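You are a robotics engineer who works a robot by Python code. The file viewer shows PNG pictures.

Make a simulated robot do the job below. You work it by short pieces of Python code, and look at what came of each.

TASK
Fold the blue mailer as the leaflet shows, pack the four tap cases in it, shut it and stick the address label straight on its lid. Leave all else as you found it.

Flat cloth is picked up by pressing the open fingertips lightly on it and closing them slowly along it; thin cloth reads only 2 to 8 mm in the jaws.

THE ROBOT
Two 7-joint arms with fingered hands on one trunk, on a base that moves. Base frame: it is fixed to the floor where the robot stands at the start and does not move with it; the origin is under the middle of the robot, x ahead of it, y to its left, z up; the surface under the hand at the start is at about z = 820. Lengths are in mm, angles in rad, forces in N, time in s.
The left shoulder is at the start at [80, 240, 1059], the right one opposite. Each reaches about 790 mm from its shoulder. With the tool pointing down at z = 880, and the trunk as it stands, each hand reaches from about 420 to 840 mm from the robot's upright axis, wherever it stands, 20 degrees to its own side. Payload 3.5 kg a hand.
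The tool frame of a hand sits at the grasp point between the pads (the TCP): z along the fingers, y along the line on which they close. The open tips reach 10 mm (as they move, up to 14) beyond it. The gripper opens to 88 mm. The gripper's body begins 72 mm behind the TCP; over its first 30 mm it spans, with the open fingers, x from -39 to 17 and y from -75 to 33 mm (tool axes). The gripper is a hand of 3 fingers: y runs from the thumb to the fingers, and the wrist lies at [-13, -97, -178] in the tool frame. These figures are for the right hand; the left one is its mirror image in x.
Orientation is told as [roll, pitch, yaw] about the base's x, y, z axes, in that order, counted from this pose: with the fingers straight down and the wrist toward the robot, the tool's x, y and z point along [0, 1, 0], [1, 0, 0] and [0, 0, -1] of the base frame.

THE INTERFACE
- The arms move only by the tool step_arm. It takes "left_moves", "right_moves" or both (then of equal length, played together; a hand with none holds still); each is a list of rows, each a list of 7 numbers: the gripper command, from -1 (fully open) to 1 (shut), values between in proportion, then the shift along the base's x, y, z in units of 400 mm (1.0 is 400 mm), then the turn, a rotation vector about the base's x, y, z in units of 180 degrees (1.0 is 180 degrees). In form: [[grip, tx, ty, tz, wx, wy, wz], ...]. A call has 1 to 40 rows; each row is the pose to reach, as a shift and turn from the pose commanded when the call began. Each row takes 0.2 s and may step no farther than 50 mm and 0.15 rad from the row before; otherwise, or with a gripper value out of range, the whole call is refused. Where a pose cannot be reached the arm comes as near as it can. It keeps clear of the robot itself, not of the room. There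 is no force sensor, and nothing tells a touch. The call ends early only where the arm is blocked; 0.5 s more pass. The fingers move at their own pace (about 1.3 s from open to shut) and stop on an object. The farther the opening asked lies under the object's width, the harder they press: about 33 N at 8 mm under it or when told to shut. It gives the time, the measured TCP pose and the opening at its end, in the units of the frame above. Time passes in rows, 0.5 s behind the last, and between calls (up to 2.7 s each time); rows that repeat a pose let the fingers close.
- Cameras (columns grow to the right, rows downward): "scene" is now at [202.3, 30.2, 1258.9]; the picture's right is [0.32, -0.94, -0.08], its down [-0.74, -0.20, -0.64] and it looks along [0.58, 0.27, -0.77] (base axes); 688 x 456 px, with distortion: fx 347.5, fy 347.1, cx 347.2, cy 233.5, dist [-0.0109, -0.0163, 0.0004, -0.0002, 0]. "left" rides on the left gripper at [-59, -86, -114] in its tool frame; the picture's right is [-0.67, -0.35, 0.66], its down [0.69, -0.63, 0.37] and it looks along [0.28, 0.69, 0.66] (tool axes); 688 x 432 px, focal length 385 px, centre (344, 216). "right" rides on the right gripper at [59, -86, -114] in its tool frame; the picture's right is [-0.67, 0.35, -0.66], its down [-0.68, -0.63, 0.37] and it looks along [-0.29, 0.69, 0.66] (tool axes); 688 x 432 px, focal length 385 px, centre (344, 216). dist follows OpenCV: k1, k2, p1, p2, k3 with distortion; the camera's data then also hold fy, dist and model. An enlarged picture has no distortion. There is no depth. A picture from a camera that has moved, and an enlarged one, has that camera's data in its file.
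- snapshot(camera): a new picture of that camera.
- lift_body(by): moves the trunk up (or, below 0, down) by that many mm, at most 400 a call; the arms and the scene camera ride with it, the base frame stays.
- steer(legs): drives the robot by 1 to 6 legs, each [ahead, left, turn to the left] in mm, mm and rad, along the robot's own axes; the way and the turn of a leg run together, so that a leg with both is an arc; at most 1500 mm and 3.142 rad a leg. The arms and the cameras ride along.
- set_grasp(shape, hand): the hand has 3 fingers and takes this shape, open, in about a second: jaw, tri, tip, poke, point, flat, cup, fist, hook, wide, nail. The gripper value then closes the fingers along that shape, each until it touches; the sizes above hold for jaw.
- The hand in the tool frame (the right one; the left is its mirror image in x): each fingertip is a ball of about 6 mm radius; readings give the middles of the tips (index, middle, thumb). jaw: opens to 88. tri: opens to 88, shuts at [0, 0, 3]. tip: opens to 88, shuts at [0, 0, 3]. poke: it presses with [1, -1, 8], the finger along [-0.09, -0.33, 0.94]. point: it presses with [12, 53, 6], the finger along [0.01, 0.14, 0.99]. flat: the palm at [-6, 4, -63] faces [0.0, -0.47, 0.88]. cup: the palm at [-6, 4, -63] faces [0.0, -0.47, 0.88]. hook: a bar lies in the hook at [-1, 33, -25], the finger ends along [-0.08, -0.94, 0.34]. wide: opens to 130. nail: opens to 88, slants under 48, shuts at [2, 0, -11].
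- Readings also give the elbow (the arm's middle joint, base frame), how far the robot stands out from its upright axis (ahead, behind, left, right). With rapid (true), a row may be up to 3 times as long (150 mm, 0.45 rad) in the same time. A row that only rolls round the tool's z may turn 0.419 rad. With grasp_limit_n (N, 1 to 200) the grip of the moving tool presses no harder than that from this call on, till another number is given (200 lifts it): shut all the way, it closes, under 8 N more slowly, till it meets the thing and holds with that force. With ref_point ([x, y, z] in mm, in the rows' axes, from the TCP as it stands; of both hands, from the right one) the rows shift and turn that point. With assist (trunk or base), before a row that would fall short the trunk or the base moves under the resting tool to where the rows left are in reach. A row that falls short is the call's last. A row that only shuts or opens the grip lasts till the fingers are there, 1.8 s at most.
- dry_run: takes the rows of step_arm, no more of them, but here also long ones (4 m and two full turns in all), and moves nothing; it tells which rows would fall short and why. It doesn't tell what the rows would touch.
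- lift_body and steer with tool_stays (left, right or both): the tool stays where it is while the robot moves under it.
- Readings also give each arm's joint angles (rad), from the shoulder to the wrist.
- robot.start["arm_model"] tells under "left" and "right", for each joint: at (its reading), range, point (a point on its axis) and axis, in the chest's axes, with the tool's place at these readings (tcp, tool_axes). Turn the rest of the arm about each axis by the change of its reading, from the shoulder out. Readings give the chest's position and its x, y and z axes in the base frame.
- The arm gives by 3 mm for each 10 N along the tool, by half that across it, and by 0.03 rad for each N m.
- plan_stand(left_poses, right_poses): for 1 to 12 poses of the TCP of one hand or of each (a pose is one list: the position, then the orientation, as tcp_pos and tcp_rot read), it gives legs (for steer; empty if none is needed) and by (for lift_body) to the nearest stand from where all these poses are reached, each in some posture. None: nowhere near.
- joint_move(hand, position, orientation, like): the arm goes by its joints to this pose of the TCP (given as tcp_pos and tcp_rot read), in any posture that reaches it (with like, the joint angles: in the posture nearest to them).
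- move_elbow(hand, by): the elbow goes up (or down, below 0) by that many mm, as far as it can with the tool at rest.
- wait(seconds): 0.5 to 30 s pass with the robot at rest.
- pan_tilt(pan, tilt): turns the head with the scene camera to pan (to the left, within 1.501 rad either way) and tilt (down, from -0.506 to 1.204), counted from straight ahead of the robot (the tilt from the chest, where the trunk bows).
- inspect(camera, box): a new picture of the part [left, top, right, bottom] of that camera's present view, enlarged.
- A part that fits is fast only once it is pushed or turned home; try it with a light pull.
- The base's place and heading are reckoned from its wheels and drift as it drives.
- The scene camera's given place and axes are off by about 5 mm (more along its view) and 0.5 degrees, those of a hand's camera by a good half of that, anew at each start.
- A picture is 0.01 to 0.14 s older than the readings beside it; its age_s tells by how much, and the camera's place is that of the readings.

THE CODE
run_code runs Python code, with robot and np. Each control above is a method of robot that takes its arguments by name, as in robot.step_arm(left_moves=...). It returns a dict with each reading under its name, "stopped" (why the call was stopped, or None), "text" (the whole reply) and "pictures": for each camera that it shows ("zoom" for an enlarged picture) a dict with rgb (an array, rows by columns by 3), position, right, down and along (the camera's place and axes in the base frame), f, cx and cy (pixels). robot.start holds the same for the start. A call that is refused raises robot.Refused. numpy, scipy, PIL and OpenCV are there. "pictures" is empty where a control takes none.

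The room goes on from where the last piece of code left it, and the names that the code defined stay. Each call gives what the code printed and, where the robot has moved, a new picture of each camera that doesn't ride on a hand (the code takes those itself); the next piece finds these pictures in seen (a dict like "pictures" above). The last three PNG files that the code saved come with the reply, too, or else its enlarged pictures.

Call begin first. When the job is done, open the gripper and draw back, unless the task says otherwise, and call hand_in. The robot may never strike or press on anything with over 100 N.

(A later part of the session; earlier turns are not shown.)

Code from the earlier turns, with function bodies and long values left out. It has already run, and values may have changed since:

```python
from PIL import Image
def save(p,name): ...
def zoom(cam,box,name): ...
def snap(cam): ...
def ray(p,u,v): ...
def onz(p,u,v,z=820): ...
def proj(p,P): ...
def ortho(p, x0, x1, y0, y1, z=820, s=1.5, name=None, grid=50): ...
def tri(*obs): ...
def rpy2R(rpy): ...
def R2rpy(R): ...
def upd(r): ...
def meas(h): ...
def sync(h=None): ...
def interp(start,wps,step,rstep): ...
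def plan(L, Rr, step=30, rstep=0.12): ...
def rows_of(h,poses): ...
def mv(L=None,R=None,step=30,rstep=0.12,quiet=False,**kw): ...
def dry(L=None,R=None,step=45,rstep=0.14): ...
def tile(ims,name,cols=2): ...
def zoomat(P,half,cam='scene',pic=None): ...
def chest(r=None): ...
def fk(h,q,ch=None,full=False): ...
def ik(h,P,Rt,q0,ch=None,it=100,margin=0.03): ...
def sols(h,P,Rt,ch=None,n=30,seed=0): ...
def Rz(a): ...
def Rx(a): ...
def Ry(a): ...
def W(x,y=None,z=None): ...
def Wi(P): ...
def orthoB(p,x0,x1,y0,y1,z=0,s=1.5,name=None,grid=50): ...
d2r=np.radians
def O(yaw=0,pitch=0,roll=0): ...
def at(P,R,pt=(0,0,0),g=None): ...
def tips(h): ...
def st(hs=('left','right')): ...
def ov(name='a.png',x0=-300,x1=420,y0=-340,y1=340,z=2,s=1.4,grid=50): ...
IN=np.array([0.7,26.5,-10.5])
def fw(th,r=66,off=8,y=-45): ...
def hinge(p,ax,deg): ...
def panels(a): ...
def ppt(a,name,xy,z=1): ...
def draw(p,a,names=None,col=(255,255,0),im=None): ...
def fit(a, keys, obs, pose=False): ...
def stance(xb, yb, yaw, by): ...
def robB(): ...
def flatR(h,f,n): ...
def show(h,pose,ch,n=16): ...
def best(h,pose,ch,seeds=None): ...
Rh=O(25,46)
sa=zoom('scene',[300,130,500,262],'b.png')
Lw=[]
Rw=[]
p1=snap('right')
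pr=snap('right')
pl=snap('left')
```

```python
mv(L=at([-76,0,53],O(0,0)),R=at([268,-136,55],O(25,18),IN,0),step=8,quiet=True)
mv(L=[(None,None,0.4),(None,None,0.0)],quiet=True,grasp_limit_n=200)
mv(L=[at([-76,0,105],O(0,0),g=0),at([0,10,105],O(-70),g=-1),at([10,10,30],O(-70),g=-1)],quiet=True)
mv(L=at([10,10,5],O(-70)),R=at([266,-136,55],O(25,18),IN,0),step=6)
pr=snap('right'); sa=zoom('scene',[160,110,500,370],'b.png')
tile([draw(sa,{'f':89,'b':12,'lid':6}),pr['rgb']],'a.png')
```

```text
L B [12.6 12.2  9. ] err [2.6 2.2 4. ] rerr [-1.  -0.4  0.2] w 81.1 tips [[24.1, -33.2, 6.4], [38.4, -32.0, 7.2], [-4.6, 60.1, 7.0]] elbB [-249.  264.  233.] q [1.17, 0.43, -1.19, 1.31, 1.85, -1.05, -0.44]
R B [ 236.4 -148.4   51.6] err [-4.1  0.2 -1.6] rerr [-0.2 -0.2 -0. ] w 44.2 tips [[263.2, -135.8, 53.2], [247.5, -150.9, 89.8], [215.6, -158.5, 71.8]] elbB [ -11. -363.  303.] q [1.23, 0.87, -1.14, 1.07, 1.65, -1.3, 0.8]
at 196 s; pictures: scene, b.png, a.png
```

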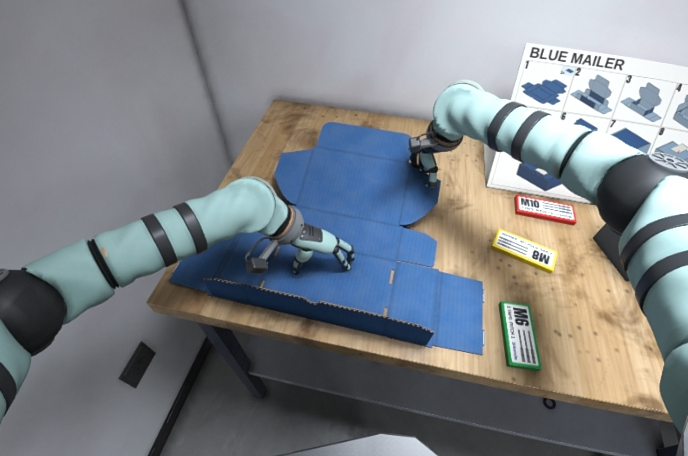

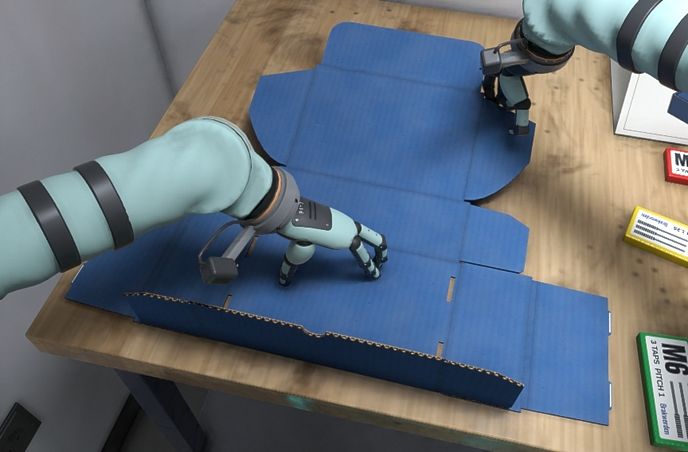

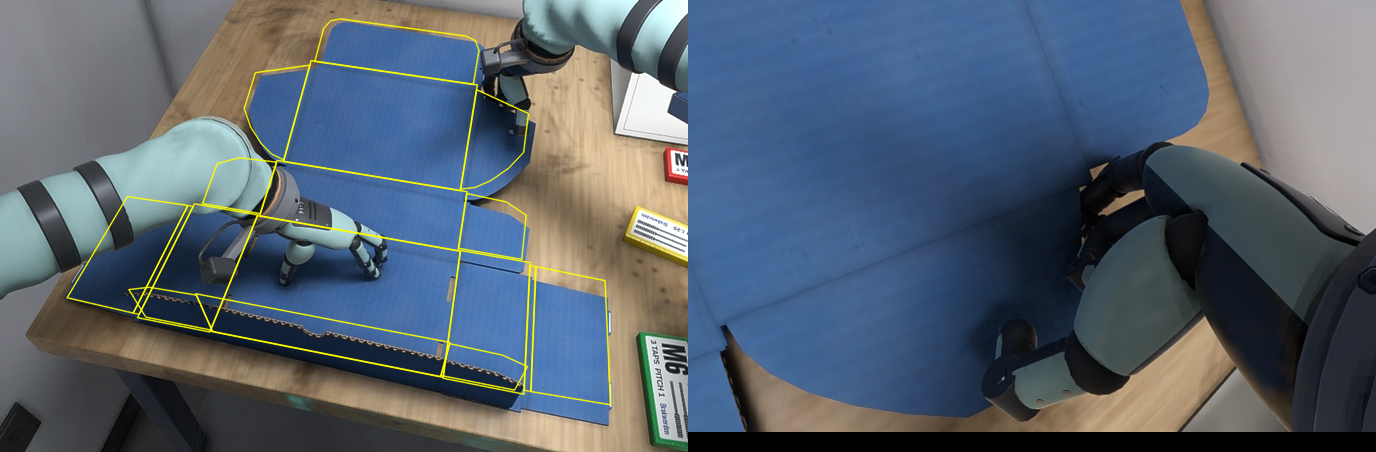

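```python
A={'f':89,'b':12,'lid':6}
fit(A,['f','b','lid'],[(sa,'iR',(-70.5,-278.5),(608,425)),(sa,'iR',(70.5,-278.5),(608,298)),(sa,'iL',(-70.5,278.5),(65,297)),(sa,'floor',(76,-119),(459,262)),
 (sa,'lid',(153,-108.5),(466,201)),(sa,'lid',(153,108.5),(286,165)),(sa,'lid',(300,108.5),(320,66)),(sa,'f',(-153,-116.5),(438,360))],pose=True)
st()
M=panels(A)['lid'][0]; print(np.linalg.inv(M)@np.r_[tips('right')[0],1])
Image.fromarray(draw(sa,A)).save('a.png')
```

```text
['f', 'b', 'lid'] [ 86.3  12.1   4.1 -10.1   0.8  -2.5] res [-1.5  1.3 -0.7 -0.1 -0.5 -2.1  1.5  0.2 -2.7 -0.7  0.3 -0.1 -1.1  0.2
  3.7  0.7]
L B [22.2 12.4  9. ] err [2.5 2.3 4. ] rerr [-1.  -0.4  0.2] w 81.1 tips [[35.6, -32.5, 6.4], [49.9, -30.7, 7.2], [2.8, 59.4, 7.0]] elbB [-250.  253.  233.] q [1.17, 0.43, -1.19, 1.31, 1.85, -1.05, -0.44]
R B [ 252.8 -138.4   51.6] err [-4.1  0.1 -1.6] rerr [-0.2 -0.2 -0. ] w 44.2 tips [[279.0, -124.6, 53.2], [263.9, -140.4, 89.8], [232.4, -149.4, 71.8]] elbB [  15. -364.  303.] q [1.23, 0.87, -1.14, 1.07, 1.65, -1.3, 0.8]
[ 285.7 -124.6   -0.     1. ]
at 196 s; pictures: a.png
```

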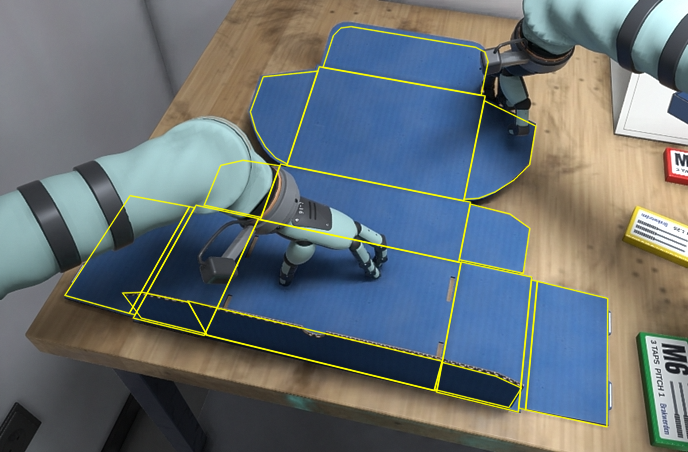

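```python
def bk(phi,r,y=-125,yaw=27,pitch=None):
    t=d2r(phi); pitch=np.interp(phi,[14.6,100,150],[18,-25,-40]) if pitch is None else pitch
    return at([76+r*np.cos(t),y,1+r*np.sin(t)],O(yaw,pitch),IN,0)
rr=lambda phi:np.interp(phi,[14.6,50,100],[214,204,198])
mv(R=[bk(f,rr(f)) for f in (20,27,34,41,48,55)],step=12); st(['left'])
pr=snap('right'); pl=snap('left'); tile([pr['rgb'],pl['rgb']],'a.png')
```

```text
R B [ 168.  -138.6  157.1] err [-1.8 -1.2  1.1] rerr [ 0.2 -0.3 -0. ] w 44.1 tips [[192.1, -126.2, 169.0], [165.8, -148.7, 197.6], [142.6, -152.1, 167.8]] elbB [  -8. -468.  361.] q [1.21, 1.29, -1.12, 1.96, 1.28, -1.28, 1.45]
L B [22.2 12.4  9.3] err [2.5 2.3 4.3] rerr [-1.  -0.5  0.2] w 85.0 tips [[35.8, -33.8, 7.5], [49.9, -30.7, 7.6], [1.8, 58.0, 7.1]] elbB [-251.  255.  236.] q [1.18, 0.44, -1.19, 1.31, 1.85, -1.05, -0.44]
at 202 s; pictures: scene, a.png
```

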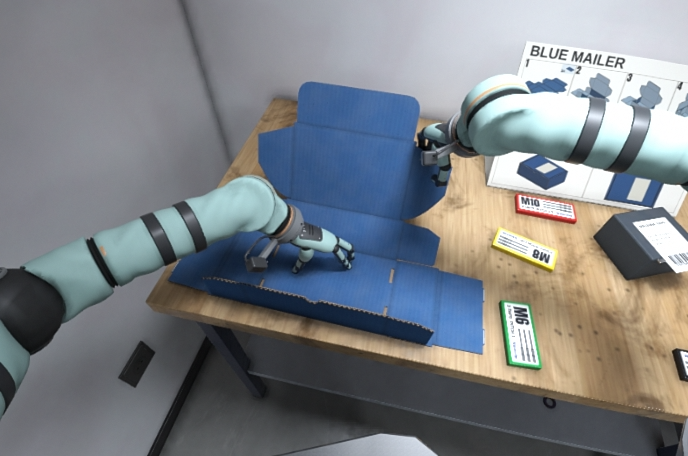

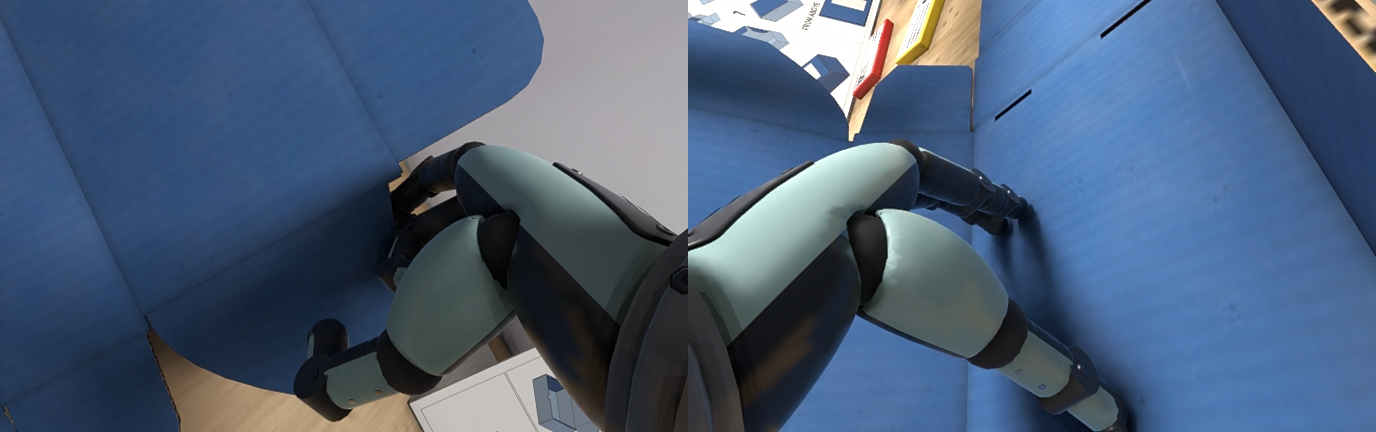

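```python
wp=[bk(f,r,y,yw,pt) for f,r,y,yw,pt in ((58,199,-126,28,-3),(65,197,-127,31,-5),(72,195,-127,34,-7),(80,193,-128,37,-9),(88,192,-128,40,-11),(95,191,-128,42,-12))]
dry(R=wp)
mv(R=wp,step=12); st(['left'])
pr=snap('right'); pl=snap('left'); tile([pr['rgb'],pl['rgb']],'a.png')
```

```text
every row is in reach
right fingertips at the last pose, as now bent (base frame): [[501.0, 388.0, 1013.0], [482.0, 355.0, 1035.0], [465.0, 347.0, 1002.0]]
R B [  39.5 -144.5  175.4] err [-2.6 -0.1 -0.1] rerr [ 0.2 -0.5  0.2] w 43.2 tips [[57.4, -128.1, 192.1], [36.0, -157.0, 212.7], [17.5, -165.1, 181.1]] elbB [ -46. -525.  377.] q [1.05, 1.5, -1.04, 2.5, 0.99, -1.2, 1.6]
L B [22.1 12.5  9.1] err [2.4 2.4 4.1] rerr [-1.1 -0.5  0.1] w 85.0 tips [[35.6, -33.7, 7.4], [49.7, -30.7, 7.5], [2.6, 58.7, 7.6]] elbB [-249.  252.  234.] q [1.18, 0.44, -1.18, 1.31, 1.85, -1.05, -0.44]
at 205 s; pictures: scene, a.png
```

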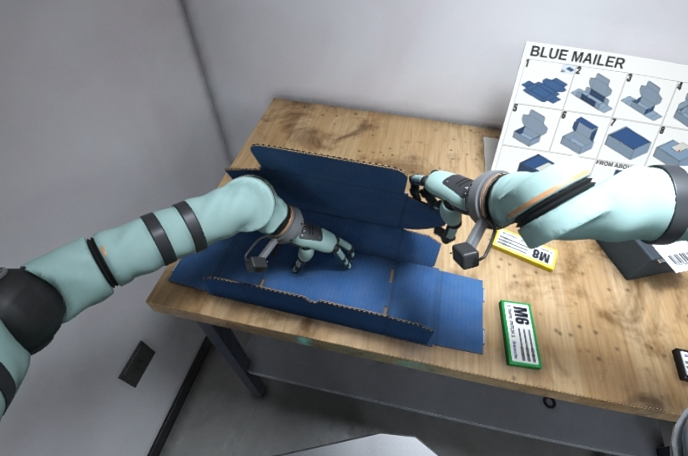

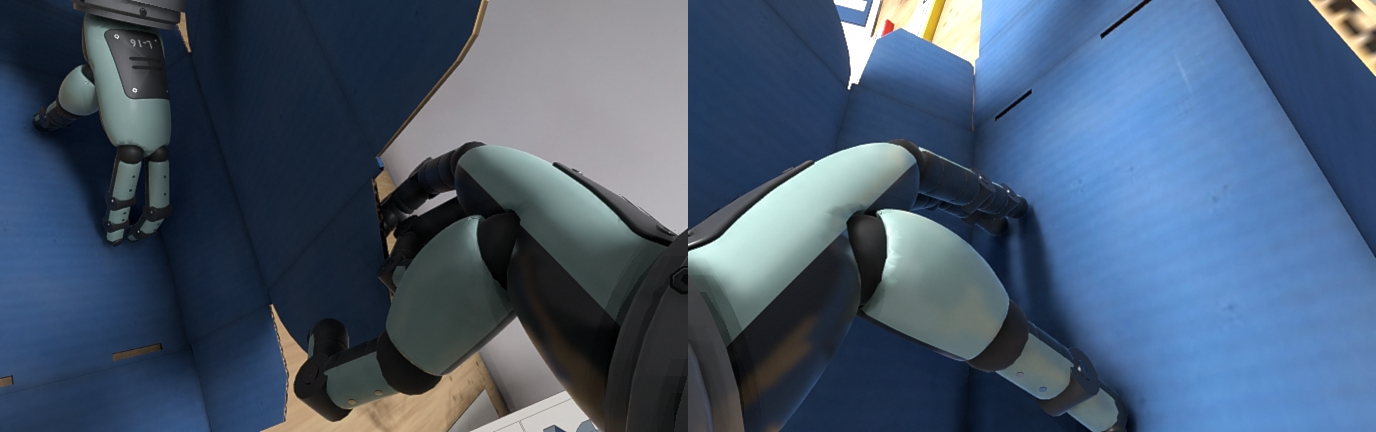

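```python
s1=zoom('scene',[200,110,500,310],'b.png'); p1=pr
wp=[bk(f,r,y,yw,pt) for f,r,y,yw,pt in ((85,193,-128,38,-10),(72,196,-127,34,-7),(58,200,-126,28,-3),(45,205,-126,27,3),(35,210,-126,27,8),(28,215,-126,27,10))]
mv(R=wp,step=14)
pr=snap('right'); sa=zoom('scene',[200,70,500,270],'b.png')
tile([draw(s1,{'f':86,'b':78,'lid':28},['b','lid','beR','wR','wL','tuck']),draw(p1,{'f':86,'b':78,'lid':28},['b','lid','beR','wR','tuck']),draw(sa,{'f':86,'b':35,'lid':0},['b','lid','beR','wR','wL','tuck']),pr['rgb']],'a.png')
```

```text
R B [ 237.3 -138.8   96.1] err [-4.   0.5 -0.1] rerr [-0.  -0.2  0.2] w 43.5 tips [[263.6, -126.0, 101.6], [244.6, -144.3, 136.2], [214.6, -151.0, 112.8]] elbB [  16. -413.  331.] q [1.23, 1.05, -1.16, 1.4, 1.53, -1.24, 1.01]
at 210 s; pictures: scene, b.png, a.png
```

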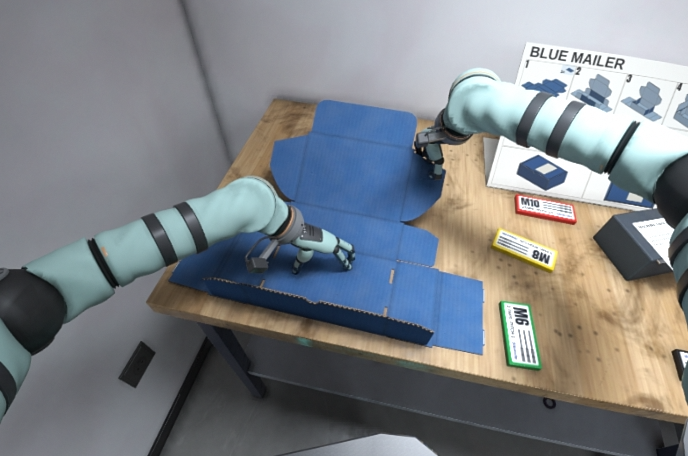

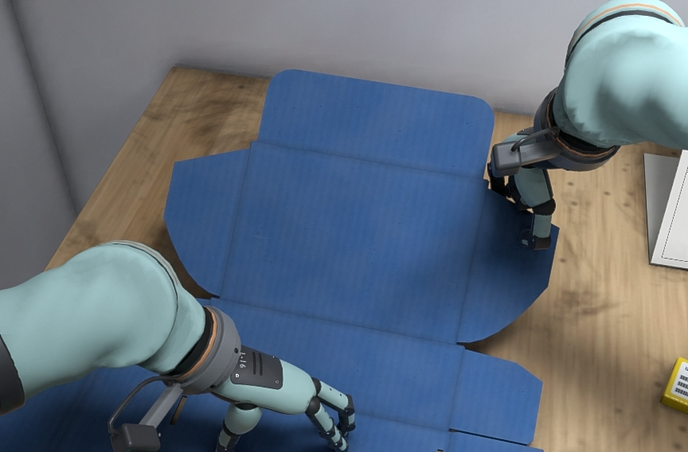

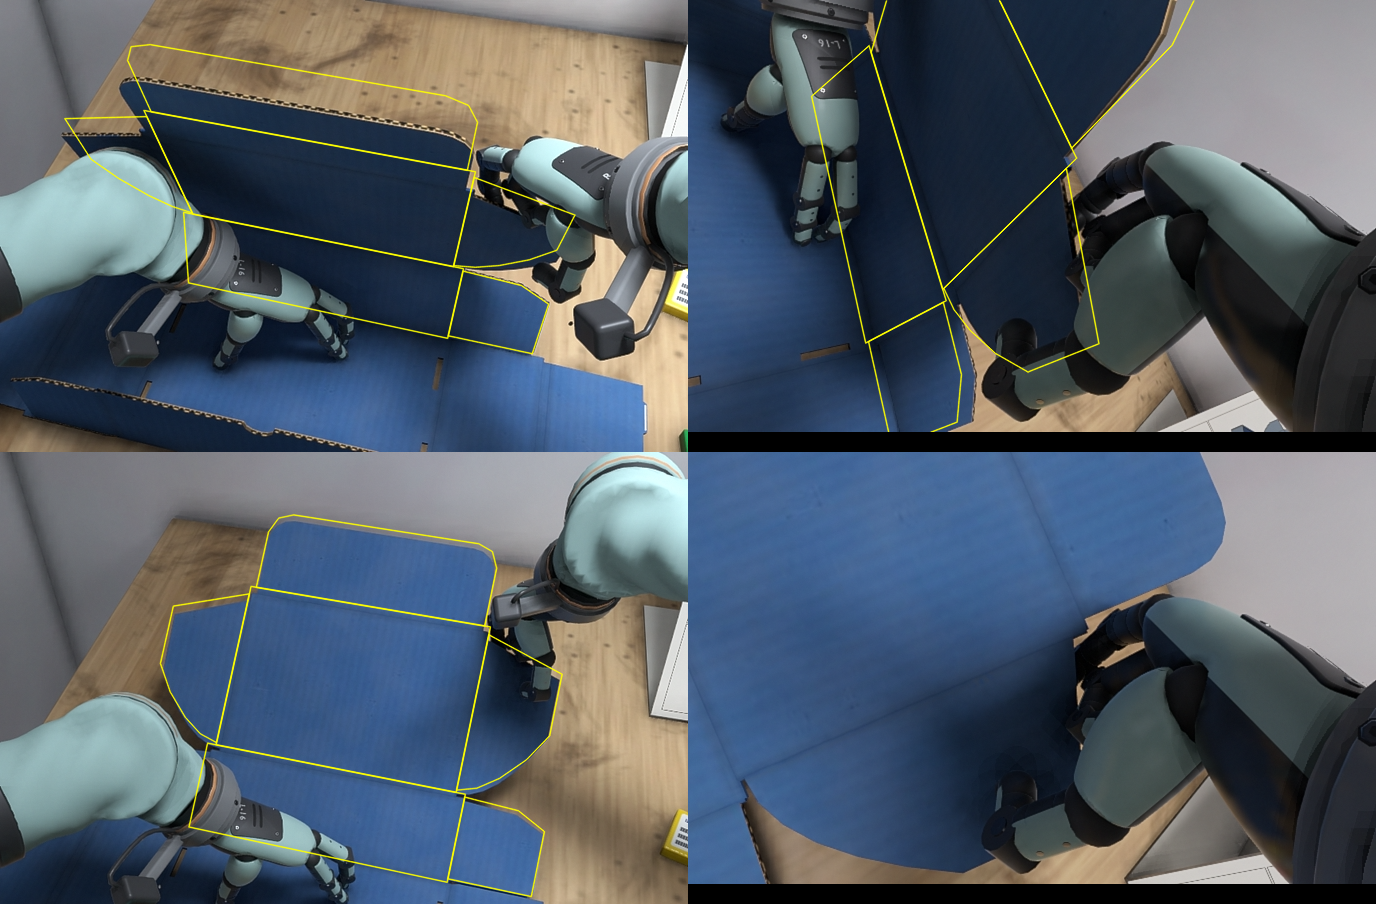

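```python
path=[(33,203,-127,42,-5),(50,198,-127,45,-10),(70,193,-127,50,-12),(90,188,-127,58,-12),(110,184,-126,68,-10),(130,181,-125,80,-5),(152,180,-125,90,0)]
tests=[('left',at([-45,235,8],O(-90)))]+[('right',bk(*p)) for p in path]
print(robB())
for stn in ((-450,-127,10,100),(-470,-127,10,100),(-450,-127,0,100),(-470,-127,10,50),(-490,-127,15,100)):
    ch=stance(*stn); b=[best(h,p,ch) for h,p in tests]; print(stn,[(round(float(x[0]),2),None if x[1] is None else round(float(x[1][3]),2)) for x in b],b[0][2])
```

```text
[-433.4 -140.7   25.5]
(-450, -127, 10, 100) [(0.63, 1.38), (1.04, 1.15), (1.03, 1.48), (0.74, 1.78), (0.52, 1.99), (0.38, 2.14), (0.32, 2.19), (0.32, 2.19)] [-317.3  355.4  213.3]
(-470, -127, 10, 100) [(0.63, 1.28), (0.96, 0.99), (1.15, 1.37), (0.83, 1.68), (0.6, 1.91), (0.46, 2.06), (0.4, 2.11), (0.39, 2.12)] [-317.9  344.9  213.7]
(-450, -127, 0, 100) [(0.58, 1.55), (0.75, 0.78), (0.91, 1.23), (0.94, 1.57), (0.7, 1.81), (0.55, 1.96), (0.49, 2.02), (0.48, 2.03)] [-311.8  376.2  235.1]
(-470, -127, 10, 50) [(0.52, 1.5), (1.13, 1.22), (0.99, 1.52), (0.72, 1.8), (0.5, 2.01), (0.35, 2.16), (0.29, 2.23), (0.25, 2.26)] [-316.6  373.5  182.2]
(-490, -127, 15, 100) [(0.65, 1.03), (0.97, 1.0), (1.14, 1.37), (0.83, 1.68), (0.6, 1.91), (0.46, 2.06), (0.4, 2.12), (0.39, 2.12)] [-317.5  316.9  217. ]
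at 210 s; pictures: none, as the robot has not moved
```

```python
def goto(xb,yb,yaw,**kw):
    x,y,a=robB(); d=np.array([xb-x,yb-y]); t=d2r(yaw)
    ah=d@[np.cos(t),np.sin(t)]; le=d@[-np.sin(t),np.cos(t)]
    legs=[]
    if abs(yaw-a)>0.7: legs.append([0,0,float(d2r(yaw-a))])
    if np.hypot(ah,le)>3: legs.append([float(ah),float(le),0])
    r=upd(robot.steer(legs=legs,**kw)); print('rob',robB(),r['stopped']); sync(); return r
mv(R=[bk(29,228,-128,27,10),bk(29,238,-132,27,10),at([270,-200,170],O(40,0),IN,0),at([150,-230,230],O(55,0),IN,0)],step=15,quiet=True)
mv(L=[at([20,10,60],O(-70)),at([-20,120,160],O(-70))],quiet=True)
goto(-460,-135,9)
upd(robot.pan_tilt(pan=0.1,tilt=0.8)); st()
sa=zoom('scene',[170,70,550,370],'b.png')
Image.fromarray(draw(sa,{'f':86,'b':35,'lid':0})).save('a.png')
```

```text
rob [-456.9 -134.6    9.1] None
L B [ 11.9   0.5 159.8] err [ 2.3 -1.8  0.6] rerr [ 0.1  0.1 -0. ] w 87.0 tips [[9.6, -47.6, 157.1], [24.0, -49.3, 157.1], [9.0, 50.2, 158.9]] elbB [-196.  292.  324.] q [1.31, 0.85, -1.05, 1.61, 2.23, -1.35, -0.38]
R B [  50.5 -401.3  218.9] err [ 2.3 -0.6 -0.5] rerr [0.  0.2 0. ] w 43.5 tips [[72.6, -384.4, 229.4], [53.1, -409.7, 259.1], [28.6, -419.3, 230.9]] elbB [-255. -636.  432.] q [1.03, 1.76, -0.92, 2.02, 1.97, -0.92, 0.3]
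at 220 s; pictures: scene, b.png, a.png
```

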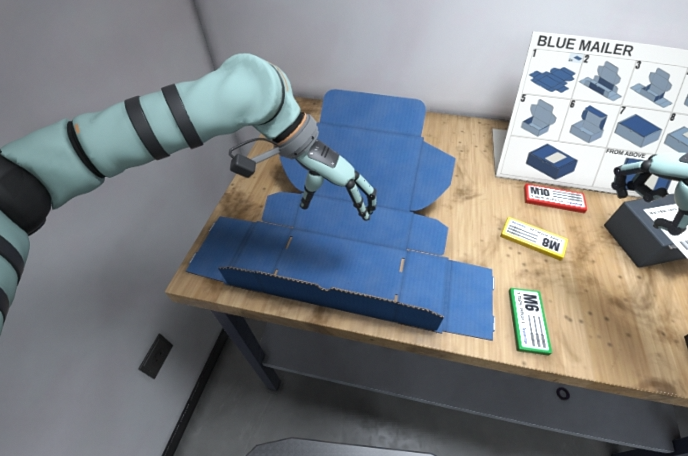

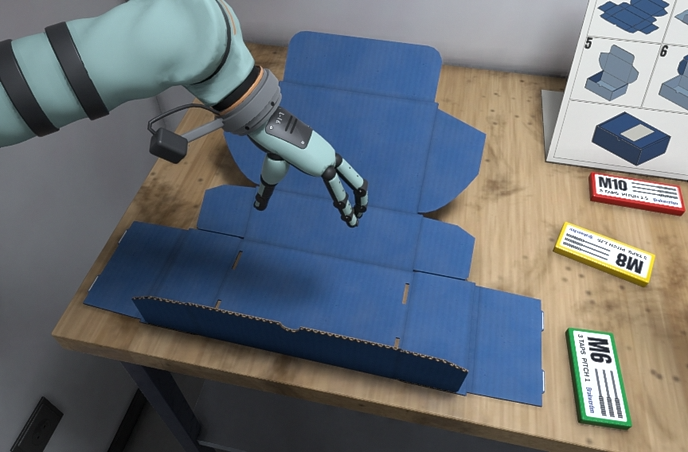

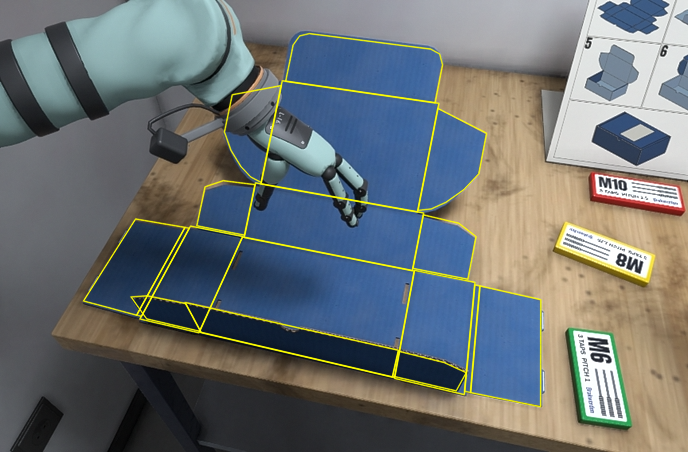

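```python
mv(L=[at([-30,227,140],O(-90),g=-0.7),at([-35,227,25],O(-90),g=-0.7)],R=[at([200,-200,230],O(42,5),IN,0),bk(38,238,-128,42,5)],quiet=True)
mv(L=[at([-35,227,12],O(-90)),at([-35,227,4],O(-90))],R=[bk(31,232,-127,42,5),bk(31,206,-126,42,5)],step=8)
pr=snap('right'); save(pr,'a.png')
```

```text
L B [-32.  224.3  10.4] err [ 3.  -2.7  6.4] rerr [-0.8 -0.1 -0.1] w 73.3 tips [[-36.5, 182.1, 8.1], [-22.9, 181.6, 7.5], [-31.3, 269.1, 8.5]] elbB [-297.  359.  261.] q [0.84, 1.06, -0.9, 1.33, 2.4, -1.48, -1.11]
R B [ 234.6 -147.8   98.3] err [ 1.9 -3.  -0.6] rerr [-0.1  0.3  0. ] w 43.5 tips [[256.4, -129.1, 106.1], [240.9, -153.6, 138.6], [215.0, -166.3, 112.9]] elbB [ -62. -360.  309.] q [1.39, 0.5, -1.06, 0.75, 1.68, -1.13, 0.2]
at 226 s; pictures: scene, a.png
```

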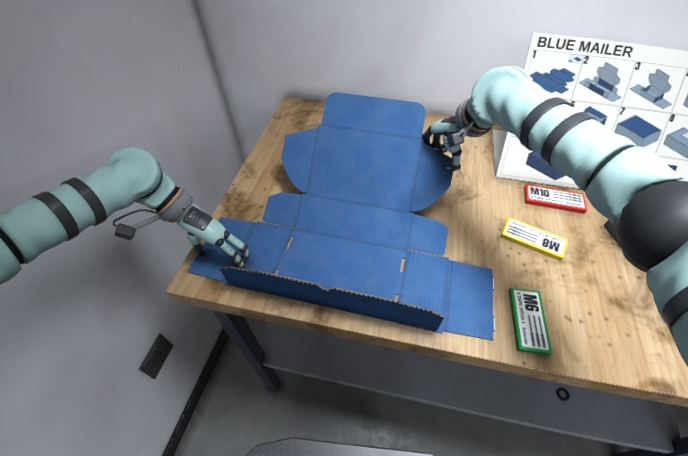

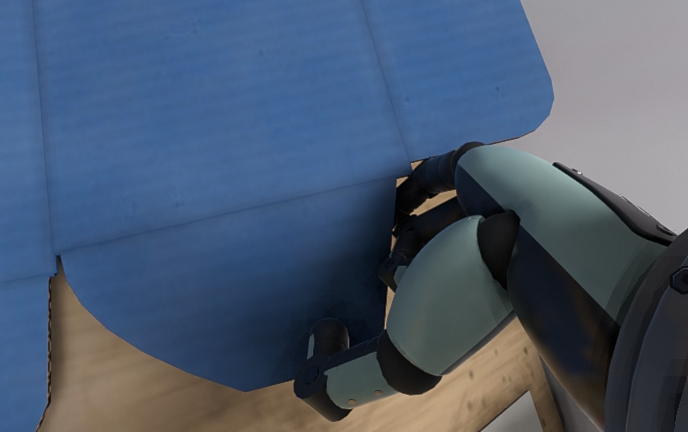

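```python
path=[(36,203,-125,42,0),(43,200,-125,43,-5),(50,197,-125,45,-10),(60,194,-125,47,-11),(70,191,-125,50,-12),(80,189,-125,54,-12),(90,187,-125,58,-12),(100,185,-125,63,-11),(110,183,-125,68,-10)]
mv(R=[bk(*p) for p in path],step=12); st(['left'])
pr=snap('right'); pl=snap('left'); tile([pr['rgb'],draw(pl,{'f':86,'b':88,'lid':36},['b','lid','beL','floor'])],'a.png')
```

```text
R B [   5.4 -150.7  156.6] err [ 0.4 -2.9 -1.4] rerr [ 0.  -0.  -0.3] w 43.7 tips [[15.4, -127.4, 172.4], [7.7, -162.3, 194.2], [-5.5, -178.5, 163.6]] elbB [-123. -540.  325.] q [1.14, 1.12, -1.06, 2.09, 1.48, -0.88, 0.47]
L B [-31.9 224.1   9.4] err [ 3.1 -2.9  5.4] rerr [-0.6 -0.2 -0.2] w 74.9 tips [[-37.3, 182.0, 5.5], [-22.9, 181.4, 6.4], [-32.0, 266.3, 5.8]] elbB [-297.  358.  261.] q [0.85, 1.06, -0.9, 1.32, 2.4, -1.48, -1.11]
at 231 s; pictures: scene, a.png
```

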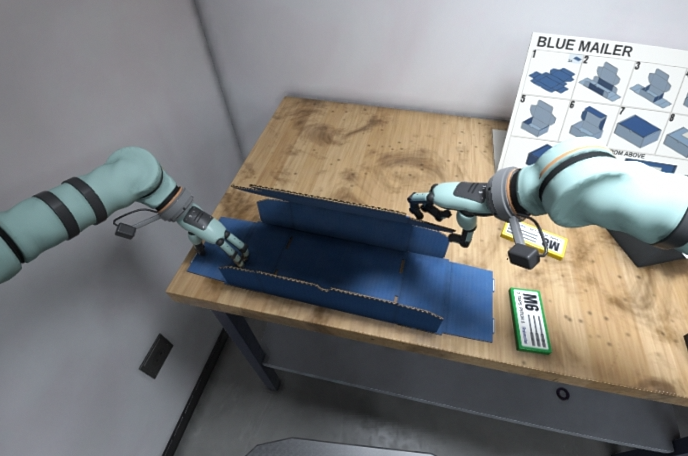

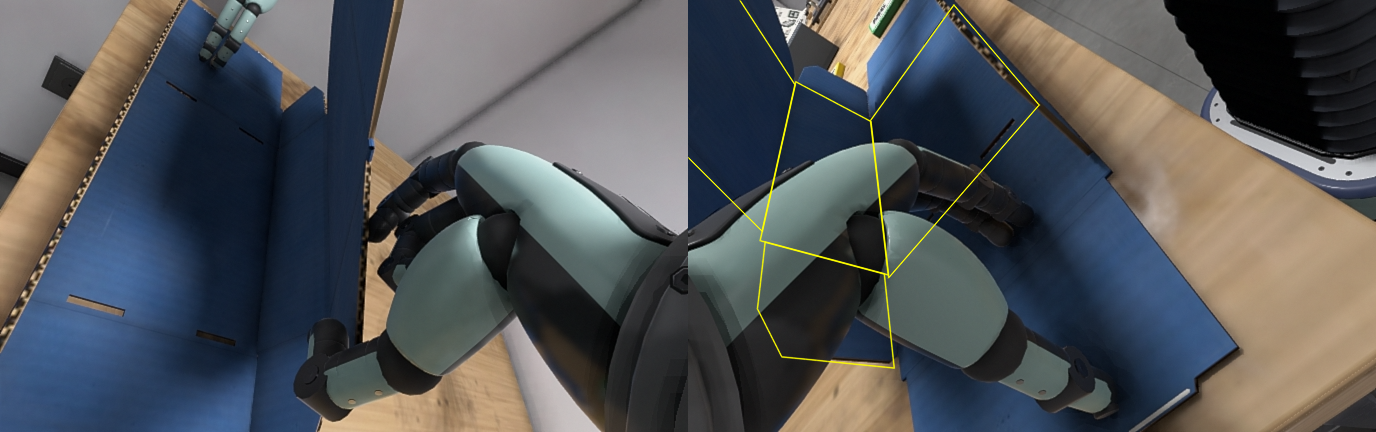

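```python
path=[(117,178,-124,73,-7),(124,173,-123,78,-4),(131,168,-122,83,-2),(138,165,-122,88,0)]
mv(R=[bk(*p) for p in path],step=10); st(['left'])
pr=snap('right'); pl=snap('left'); sa=zoom('scene',[170,170,520,400],'b.png'); a={'f':86,'b':118,'lid':30}
tile([draw(pr,a,['b','lid','floor']),draw(pl,a,['b','lid','beL','floor']),draw(sa,a)],'a.png')
```

```text
R B [ -47.2 -152.8  101. ] err [-0.4 -4.2  0.1] rerr [ 0.1  0.1 -0.1] w 44.2 tips [[-45.8, -125.1, 112.2], [-40.8, -156.3, 139.7], [-48.3, -182.8, 112.0]] elbB [-112. -526.  309.] q [1.17, 1.04, -1.19, 2.06, 1.71, -0.98, 0.1]
L B [-31.9 224.2   9.4] err [ 3.1 -2.8  5.4] rerr [-0.6 -0.2 -0.2] w 74.9 tips [[-37.3, 182.1, 5.5], [-22.9, 181.5, 6.4], [-30.7, 267.4, 6.0]] elbB [-294.  358.  259.] q [0.85, 1.06, -0.9, 1.33, 2.4, -1.49, -1.11]
at 233 s; pictures: scene, b.png, a.png
```

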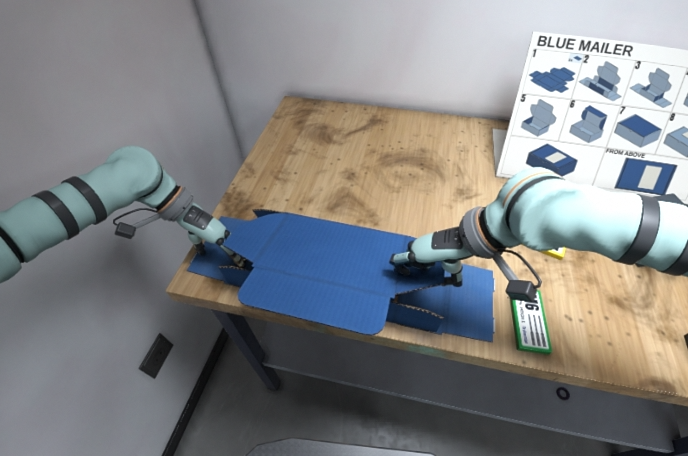

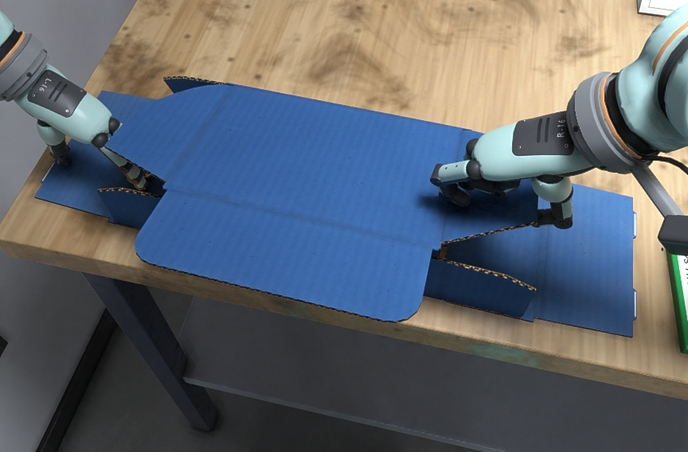

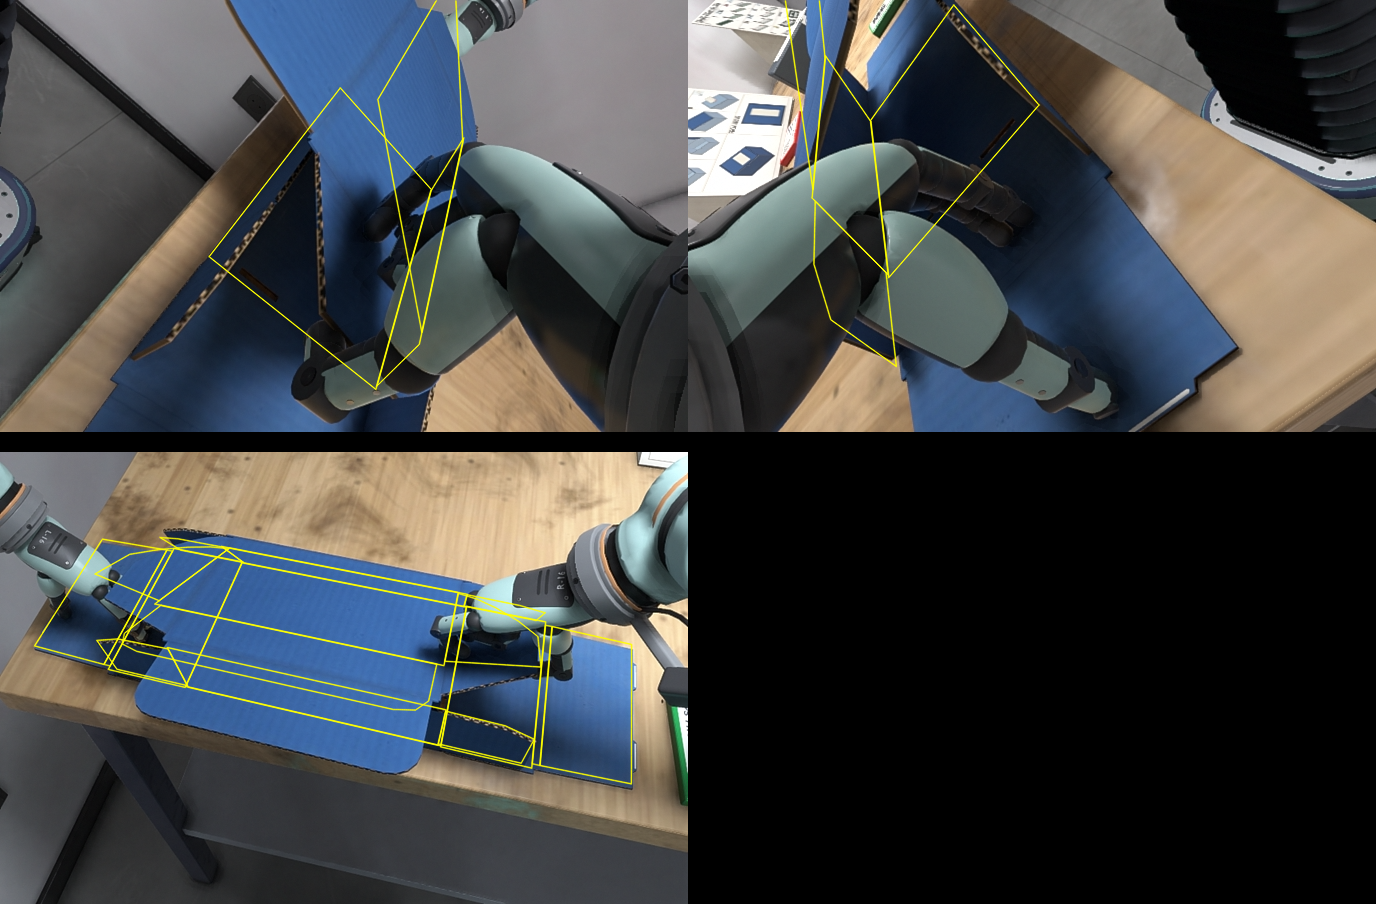

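```python
a={'f':86,'b':112,'lid':50}
fit(a,['b','lid','tuck'],[(sa,'iR',(-70.5,-278.5),(631,335)),(sa,'iR',(70.5,-278.5),(632,197)),(sa,'iL',(-70.5,278.5),(35,197)),(sa,'iL',(70.5,278.5),(102,91)),
 (sa,'lid',(153,108.5),(229,85)),(sa,'lid',(300,108.5),(163,190)),(sa,'lid',(300,-108.5),(441,250)),(sa,'beL',(135,187.5),(164,78)),(sa,'tuck',(371,-84),(392,321))],pose=True)
tile([draw(pr,a,['b','lid','floor']),draw(pl,a,['b','lid','beL','floor']),draw(sa,a)],'a.png'); st()
```

```text
['b', 'lid', 'tuck'] [107.5  58.6  -1.5  -3.9  -2.2   0.3] res [ 3.1  0.2  1.2 -2.3 -1.4  1.4 -0.7 -0.5  4.6  0.5  0.6 -0.3 -1.  -0.
 -1.4  0.8 -3.8 -0.5]
L B [-27.  226.6   9.4] err [ 3.1 -2.8  5.4] rerr [-0.6 -0.2 -0.2] w 74.9 tips [[-32.5, 184.5, 5.5], [-18.1, 183.9, 6.4], [-25.5, 269.7, 6.0]] elbB [-288.  362.  259.] q [0.85, 1.06, -0.9, 1.33, 2.4, -1.49, -1.11]
R B [ -44.  -150.3  101. ] err [-0.4 -4.2  0.1] rerr [ 0.1  0.1 -0.1] w 44.2 tips [[-42.4, -122.7, 112.2], [-37.6, -153.8, 139.7], [-45.2, -180.3, 112.0]] elbB [-111. -523.  309.] q [1.17, 1.04, -1.19, 2.06, 1.71, -0.98, 0.1]
at 233 s; pictures: a.png
```

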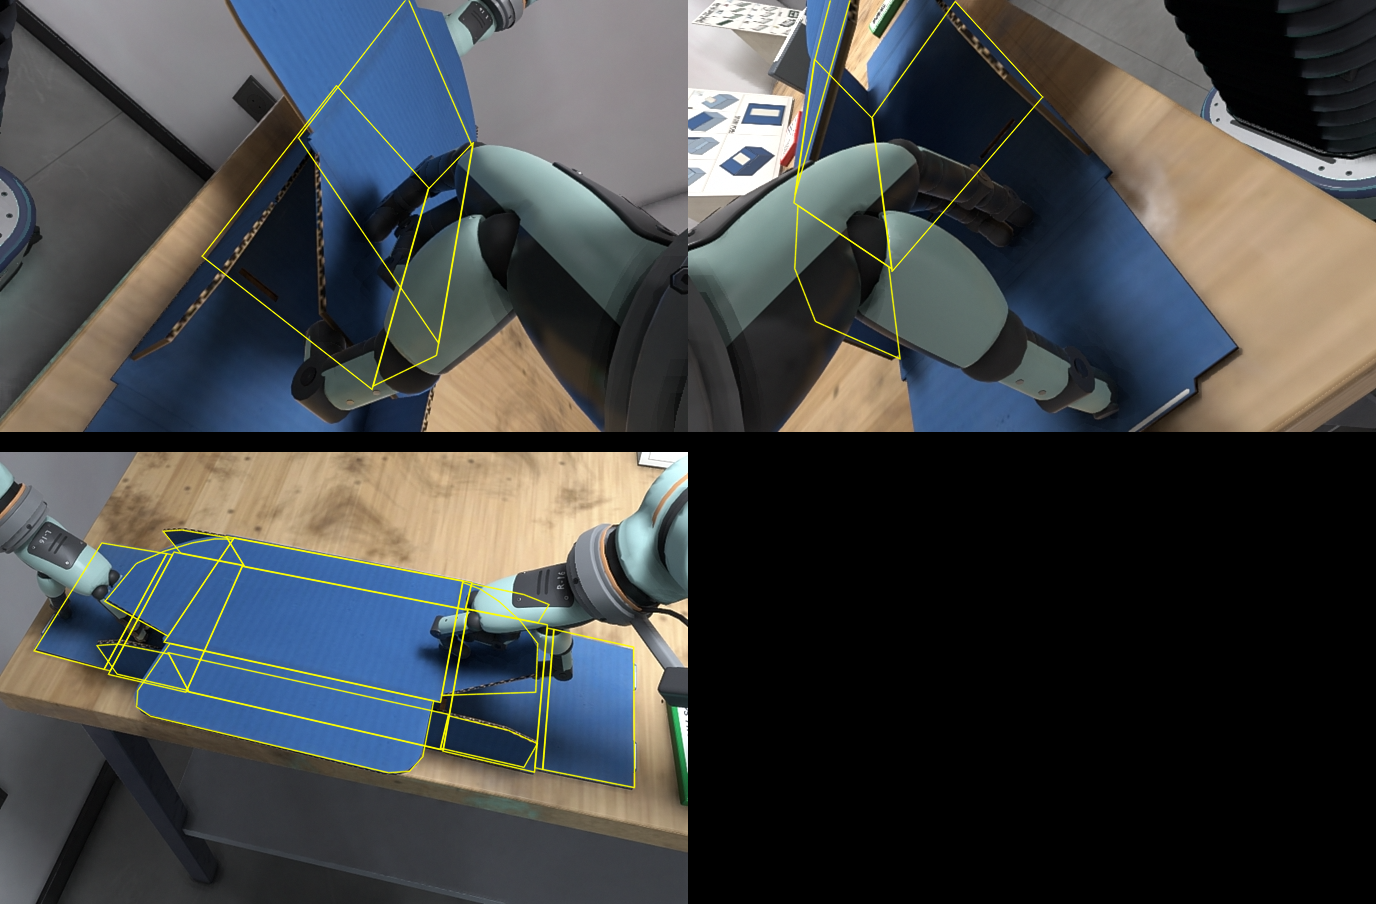

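```python
mv(R=[at([-38,-135,116],O(88,0),IN,0),at([-35,-138,118],O(88,8),IN,0),at([-30,-136,120],O(88,22),IN,0)],step=6,rstep=0.08)
pr=snap('right'); pl=snap('left'); sa=zoom('scene',[170,170,520,400],'b.png'); save(pr,'a.png')
```

```text
R B [ -29.  -165.7  118.5] err [ 1.3 -1.2 -1.7] rerr [-0.1 -0.  -0.1] w 44.2 tips [[-27.5, -135.9, 118.4], [-22.1, -154.3, 155.6], [-30.4, -186.9, 139.8]] elbB [ -74. -467.  364.] q [1.46, 0.93, -1.36, 1.94, 1.93, -1.38, 0.32]
at 236 s; pictures: scene, b.png, a.png
```

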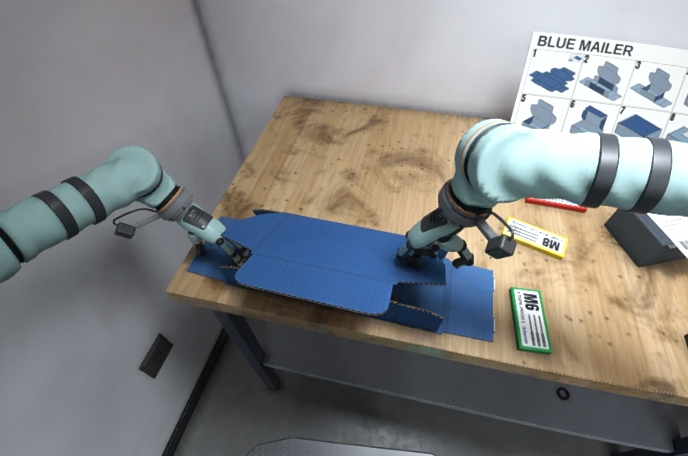

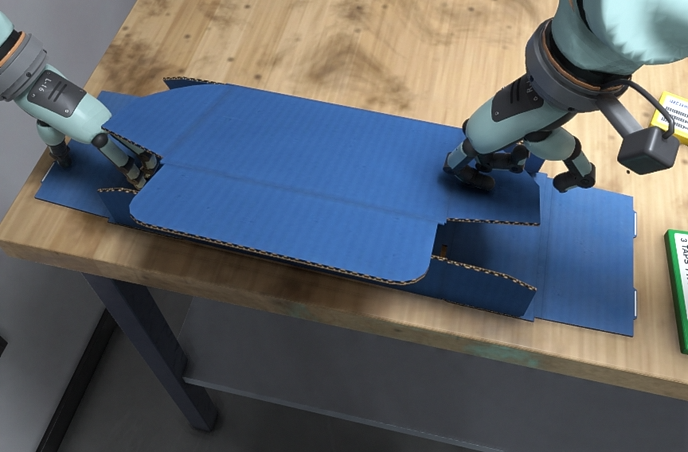

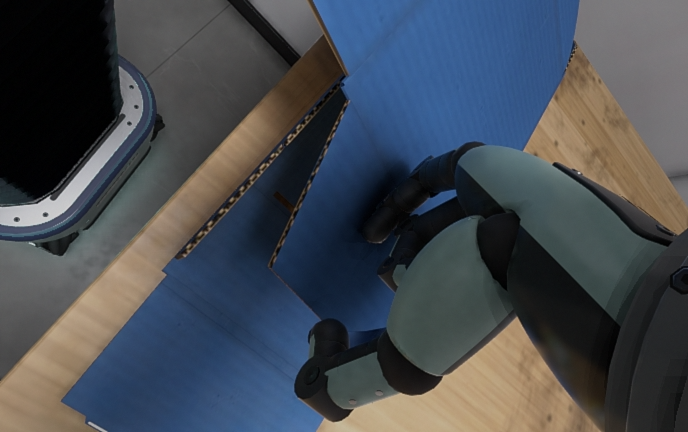

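```python
Rq=O(88,16)
mv(R=[at([-10,-115,125],Rq,IN,0),at([15,-102,122],Rq,IN,0),at([38,-98,113],Rq,IN,0),at([52,-98,103],Rq,IN,0)],step=8)
s1=zoom('scene',[170,130,520,360],'b.png')
def arc(phi,r): t=d2r(phi); return [76+r*np.cos(t),-98,1+r*np.sin(t)]
mv(R=[at(arc(f,104),Rq,IN,0) for f in (110,117,124,130)],step=8)
pr=snap('right'); pl=snap('left'); sa=zoom('scene',[170,170,520,400],'b.png'); a={'f':86,'b':125,'lid':32}
tile([s1['rgb'],draw(pl,a,['b','lid','beL','floor']),draw(sa,a)],'a.png')
```

```text
R B [  55.4 -126.8   98.3] err [ 3.6 -0.4 -1.9] rerr [-0.   0.3 -0. ] w 43.6 tips [[56.2, -96.7, 100.4], [62.3, -119.4, 136.3], [54.0, -150.2, 117.2]] elbB [ -65. -425.  332.] q [1.4, 0.75, -1.28, 1.52, 1.97, -1.32, 0.0]
R B [  12.6 -126.7   77.6] err [ 3.7 -0.3 -0.3] rerr [-0.   0.2 -0.1] w 44.0 tips [[13.5, -96.8, 80.6], [19.4, -119.3, 115.7], [11.1, -150.0, 96.5]] elbB [ -73. -440.  322.] q [1.36, 0.79, -1.31, 1.7, 1.84, -1.26, 0.13]
at 241 s; pictures: scene, b.png, a.png
```

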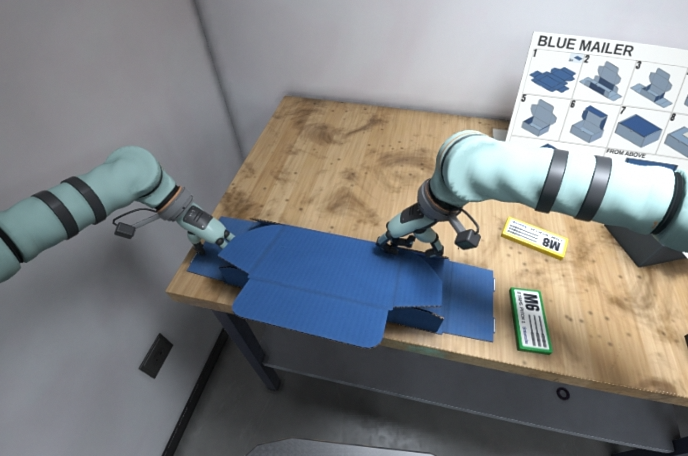

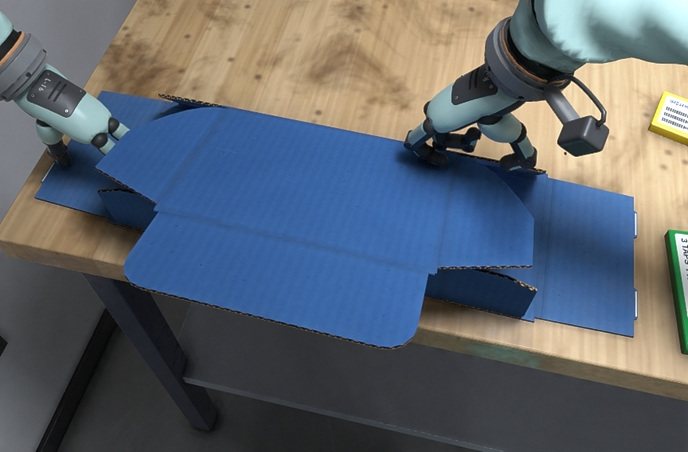

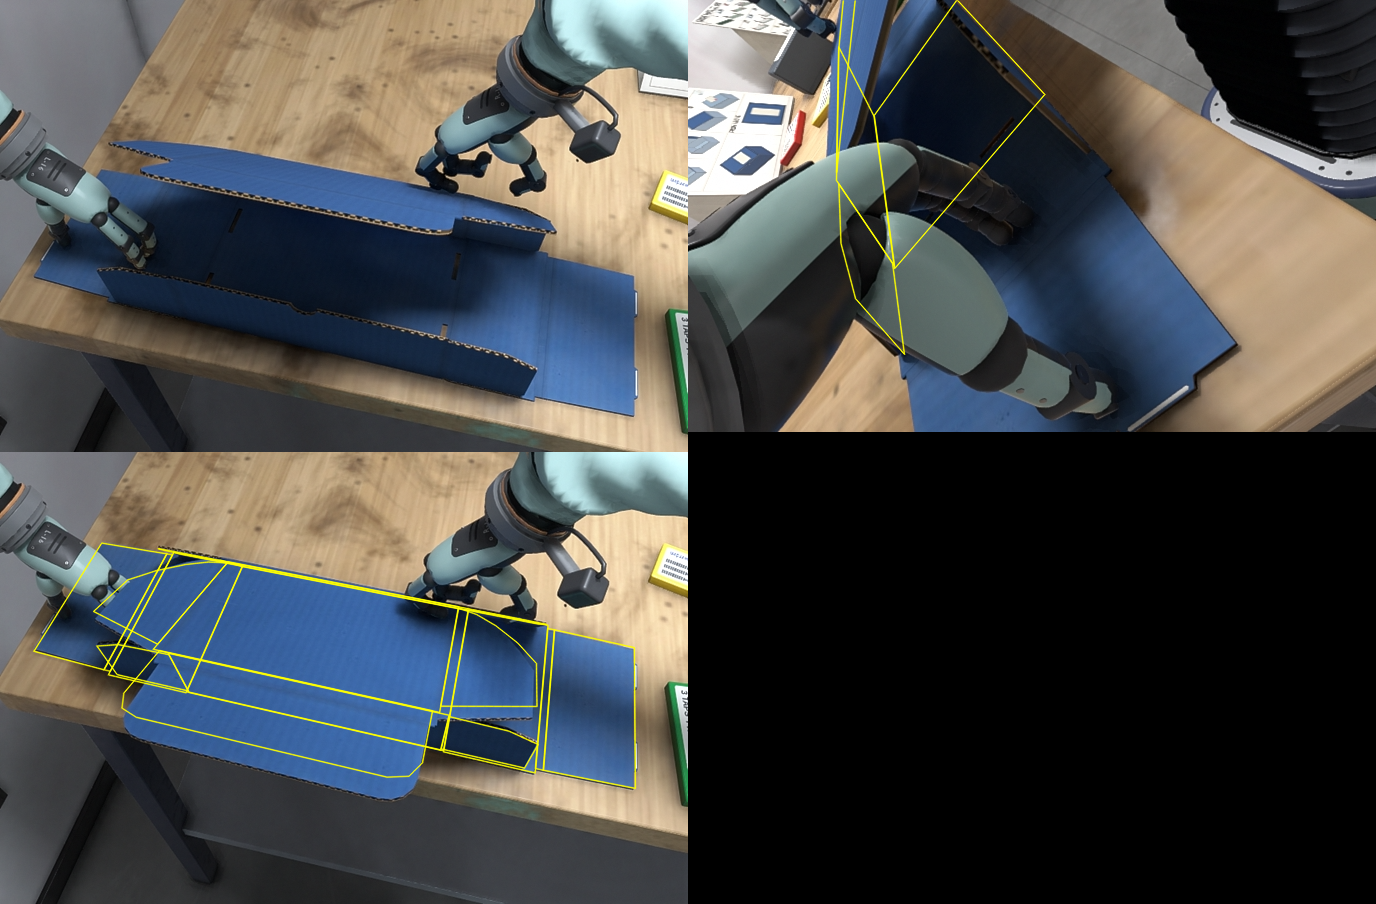

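```python
mv(R=[at(arc(f,103),Rq,IN,0) for f in (135,140)],step=6)
s1=zoom('scene',[170,170,520,400],'b.png'); p1=snap('left')
mv(R=[at(arc(f,103),Rq,IN,0) for f in (130,120,110,100,90,80)]+[at([120,-105,105],Rq,IN,0),at([135,-200,120],Rq,IN,0),at([100,-270,150],O(70,0),IN,0)],step=12)
sa=zoom('scene',[170,90,550,370],'b.png'); pl=snap('left'); a={'f':86,'b':90,'lid':15}; a1={'f':86,'b':131,'lid':35}
tile([draw(s1,a1),draw(p1,a1,['b','lid','beL','floor']),draw(sa,a),draw(pl,a,['b','lid','beL','floor'])],'a.png')
```

```text
R B [   0.4 -127.4   65.8] err [ 3.6 -1.1  1.4] rerr [ 0.3  0.2 -0. ] w 43.1 tips [[1.5, -98.2, 69.3], [7.2, -120.3, 103.9], [-1.0, -150.9, 84.6]] elbB [ -73. -445.  314.] q [1.33, 0.79, -1.32, 1.74, 1.8, -1.23, 0.16]
R B [  95.3 -297.   139.2] err [ 3.7 -1.9 -0.3] rerr [-0.   0.1 -0.2] w 44.2 tips [[105.0, -270.9, 150.1], [100.3, -302.2, 177.9], [85.2, -322.8, 150.9]] elbB [-150. -576.  343.] q [1.09, 1.26, -1.0, 1.68, 2.11, -1.08, -0.26]
at 249 s; pictures: scene, b.png, a.png
```

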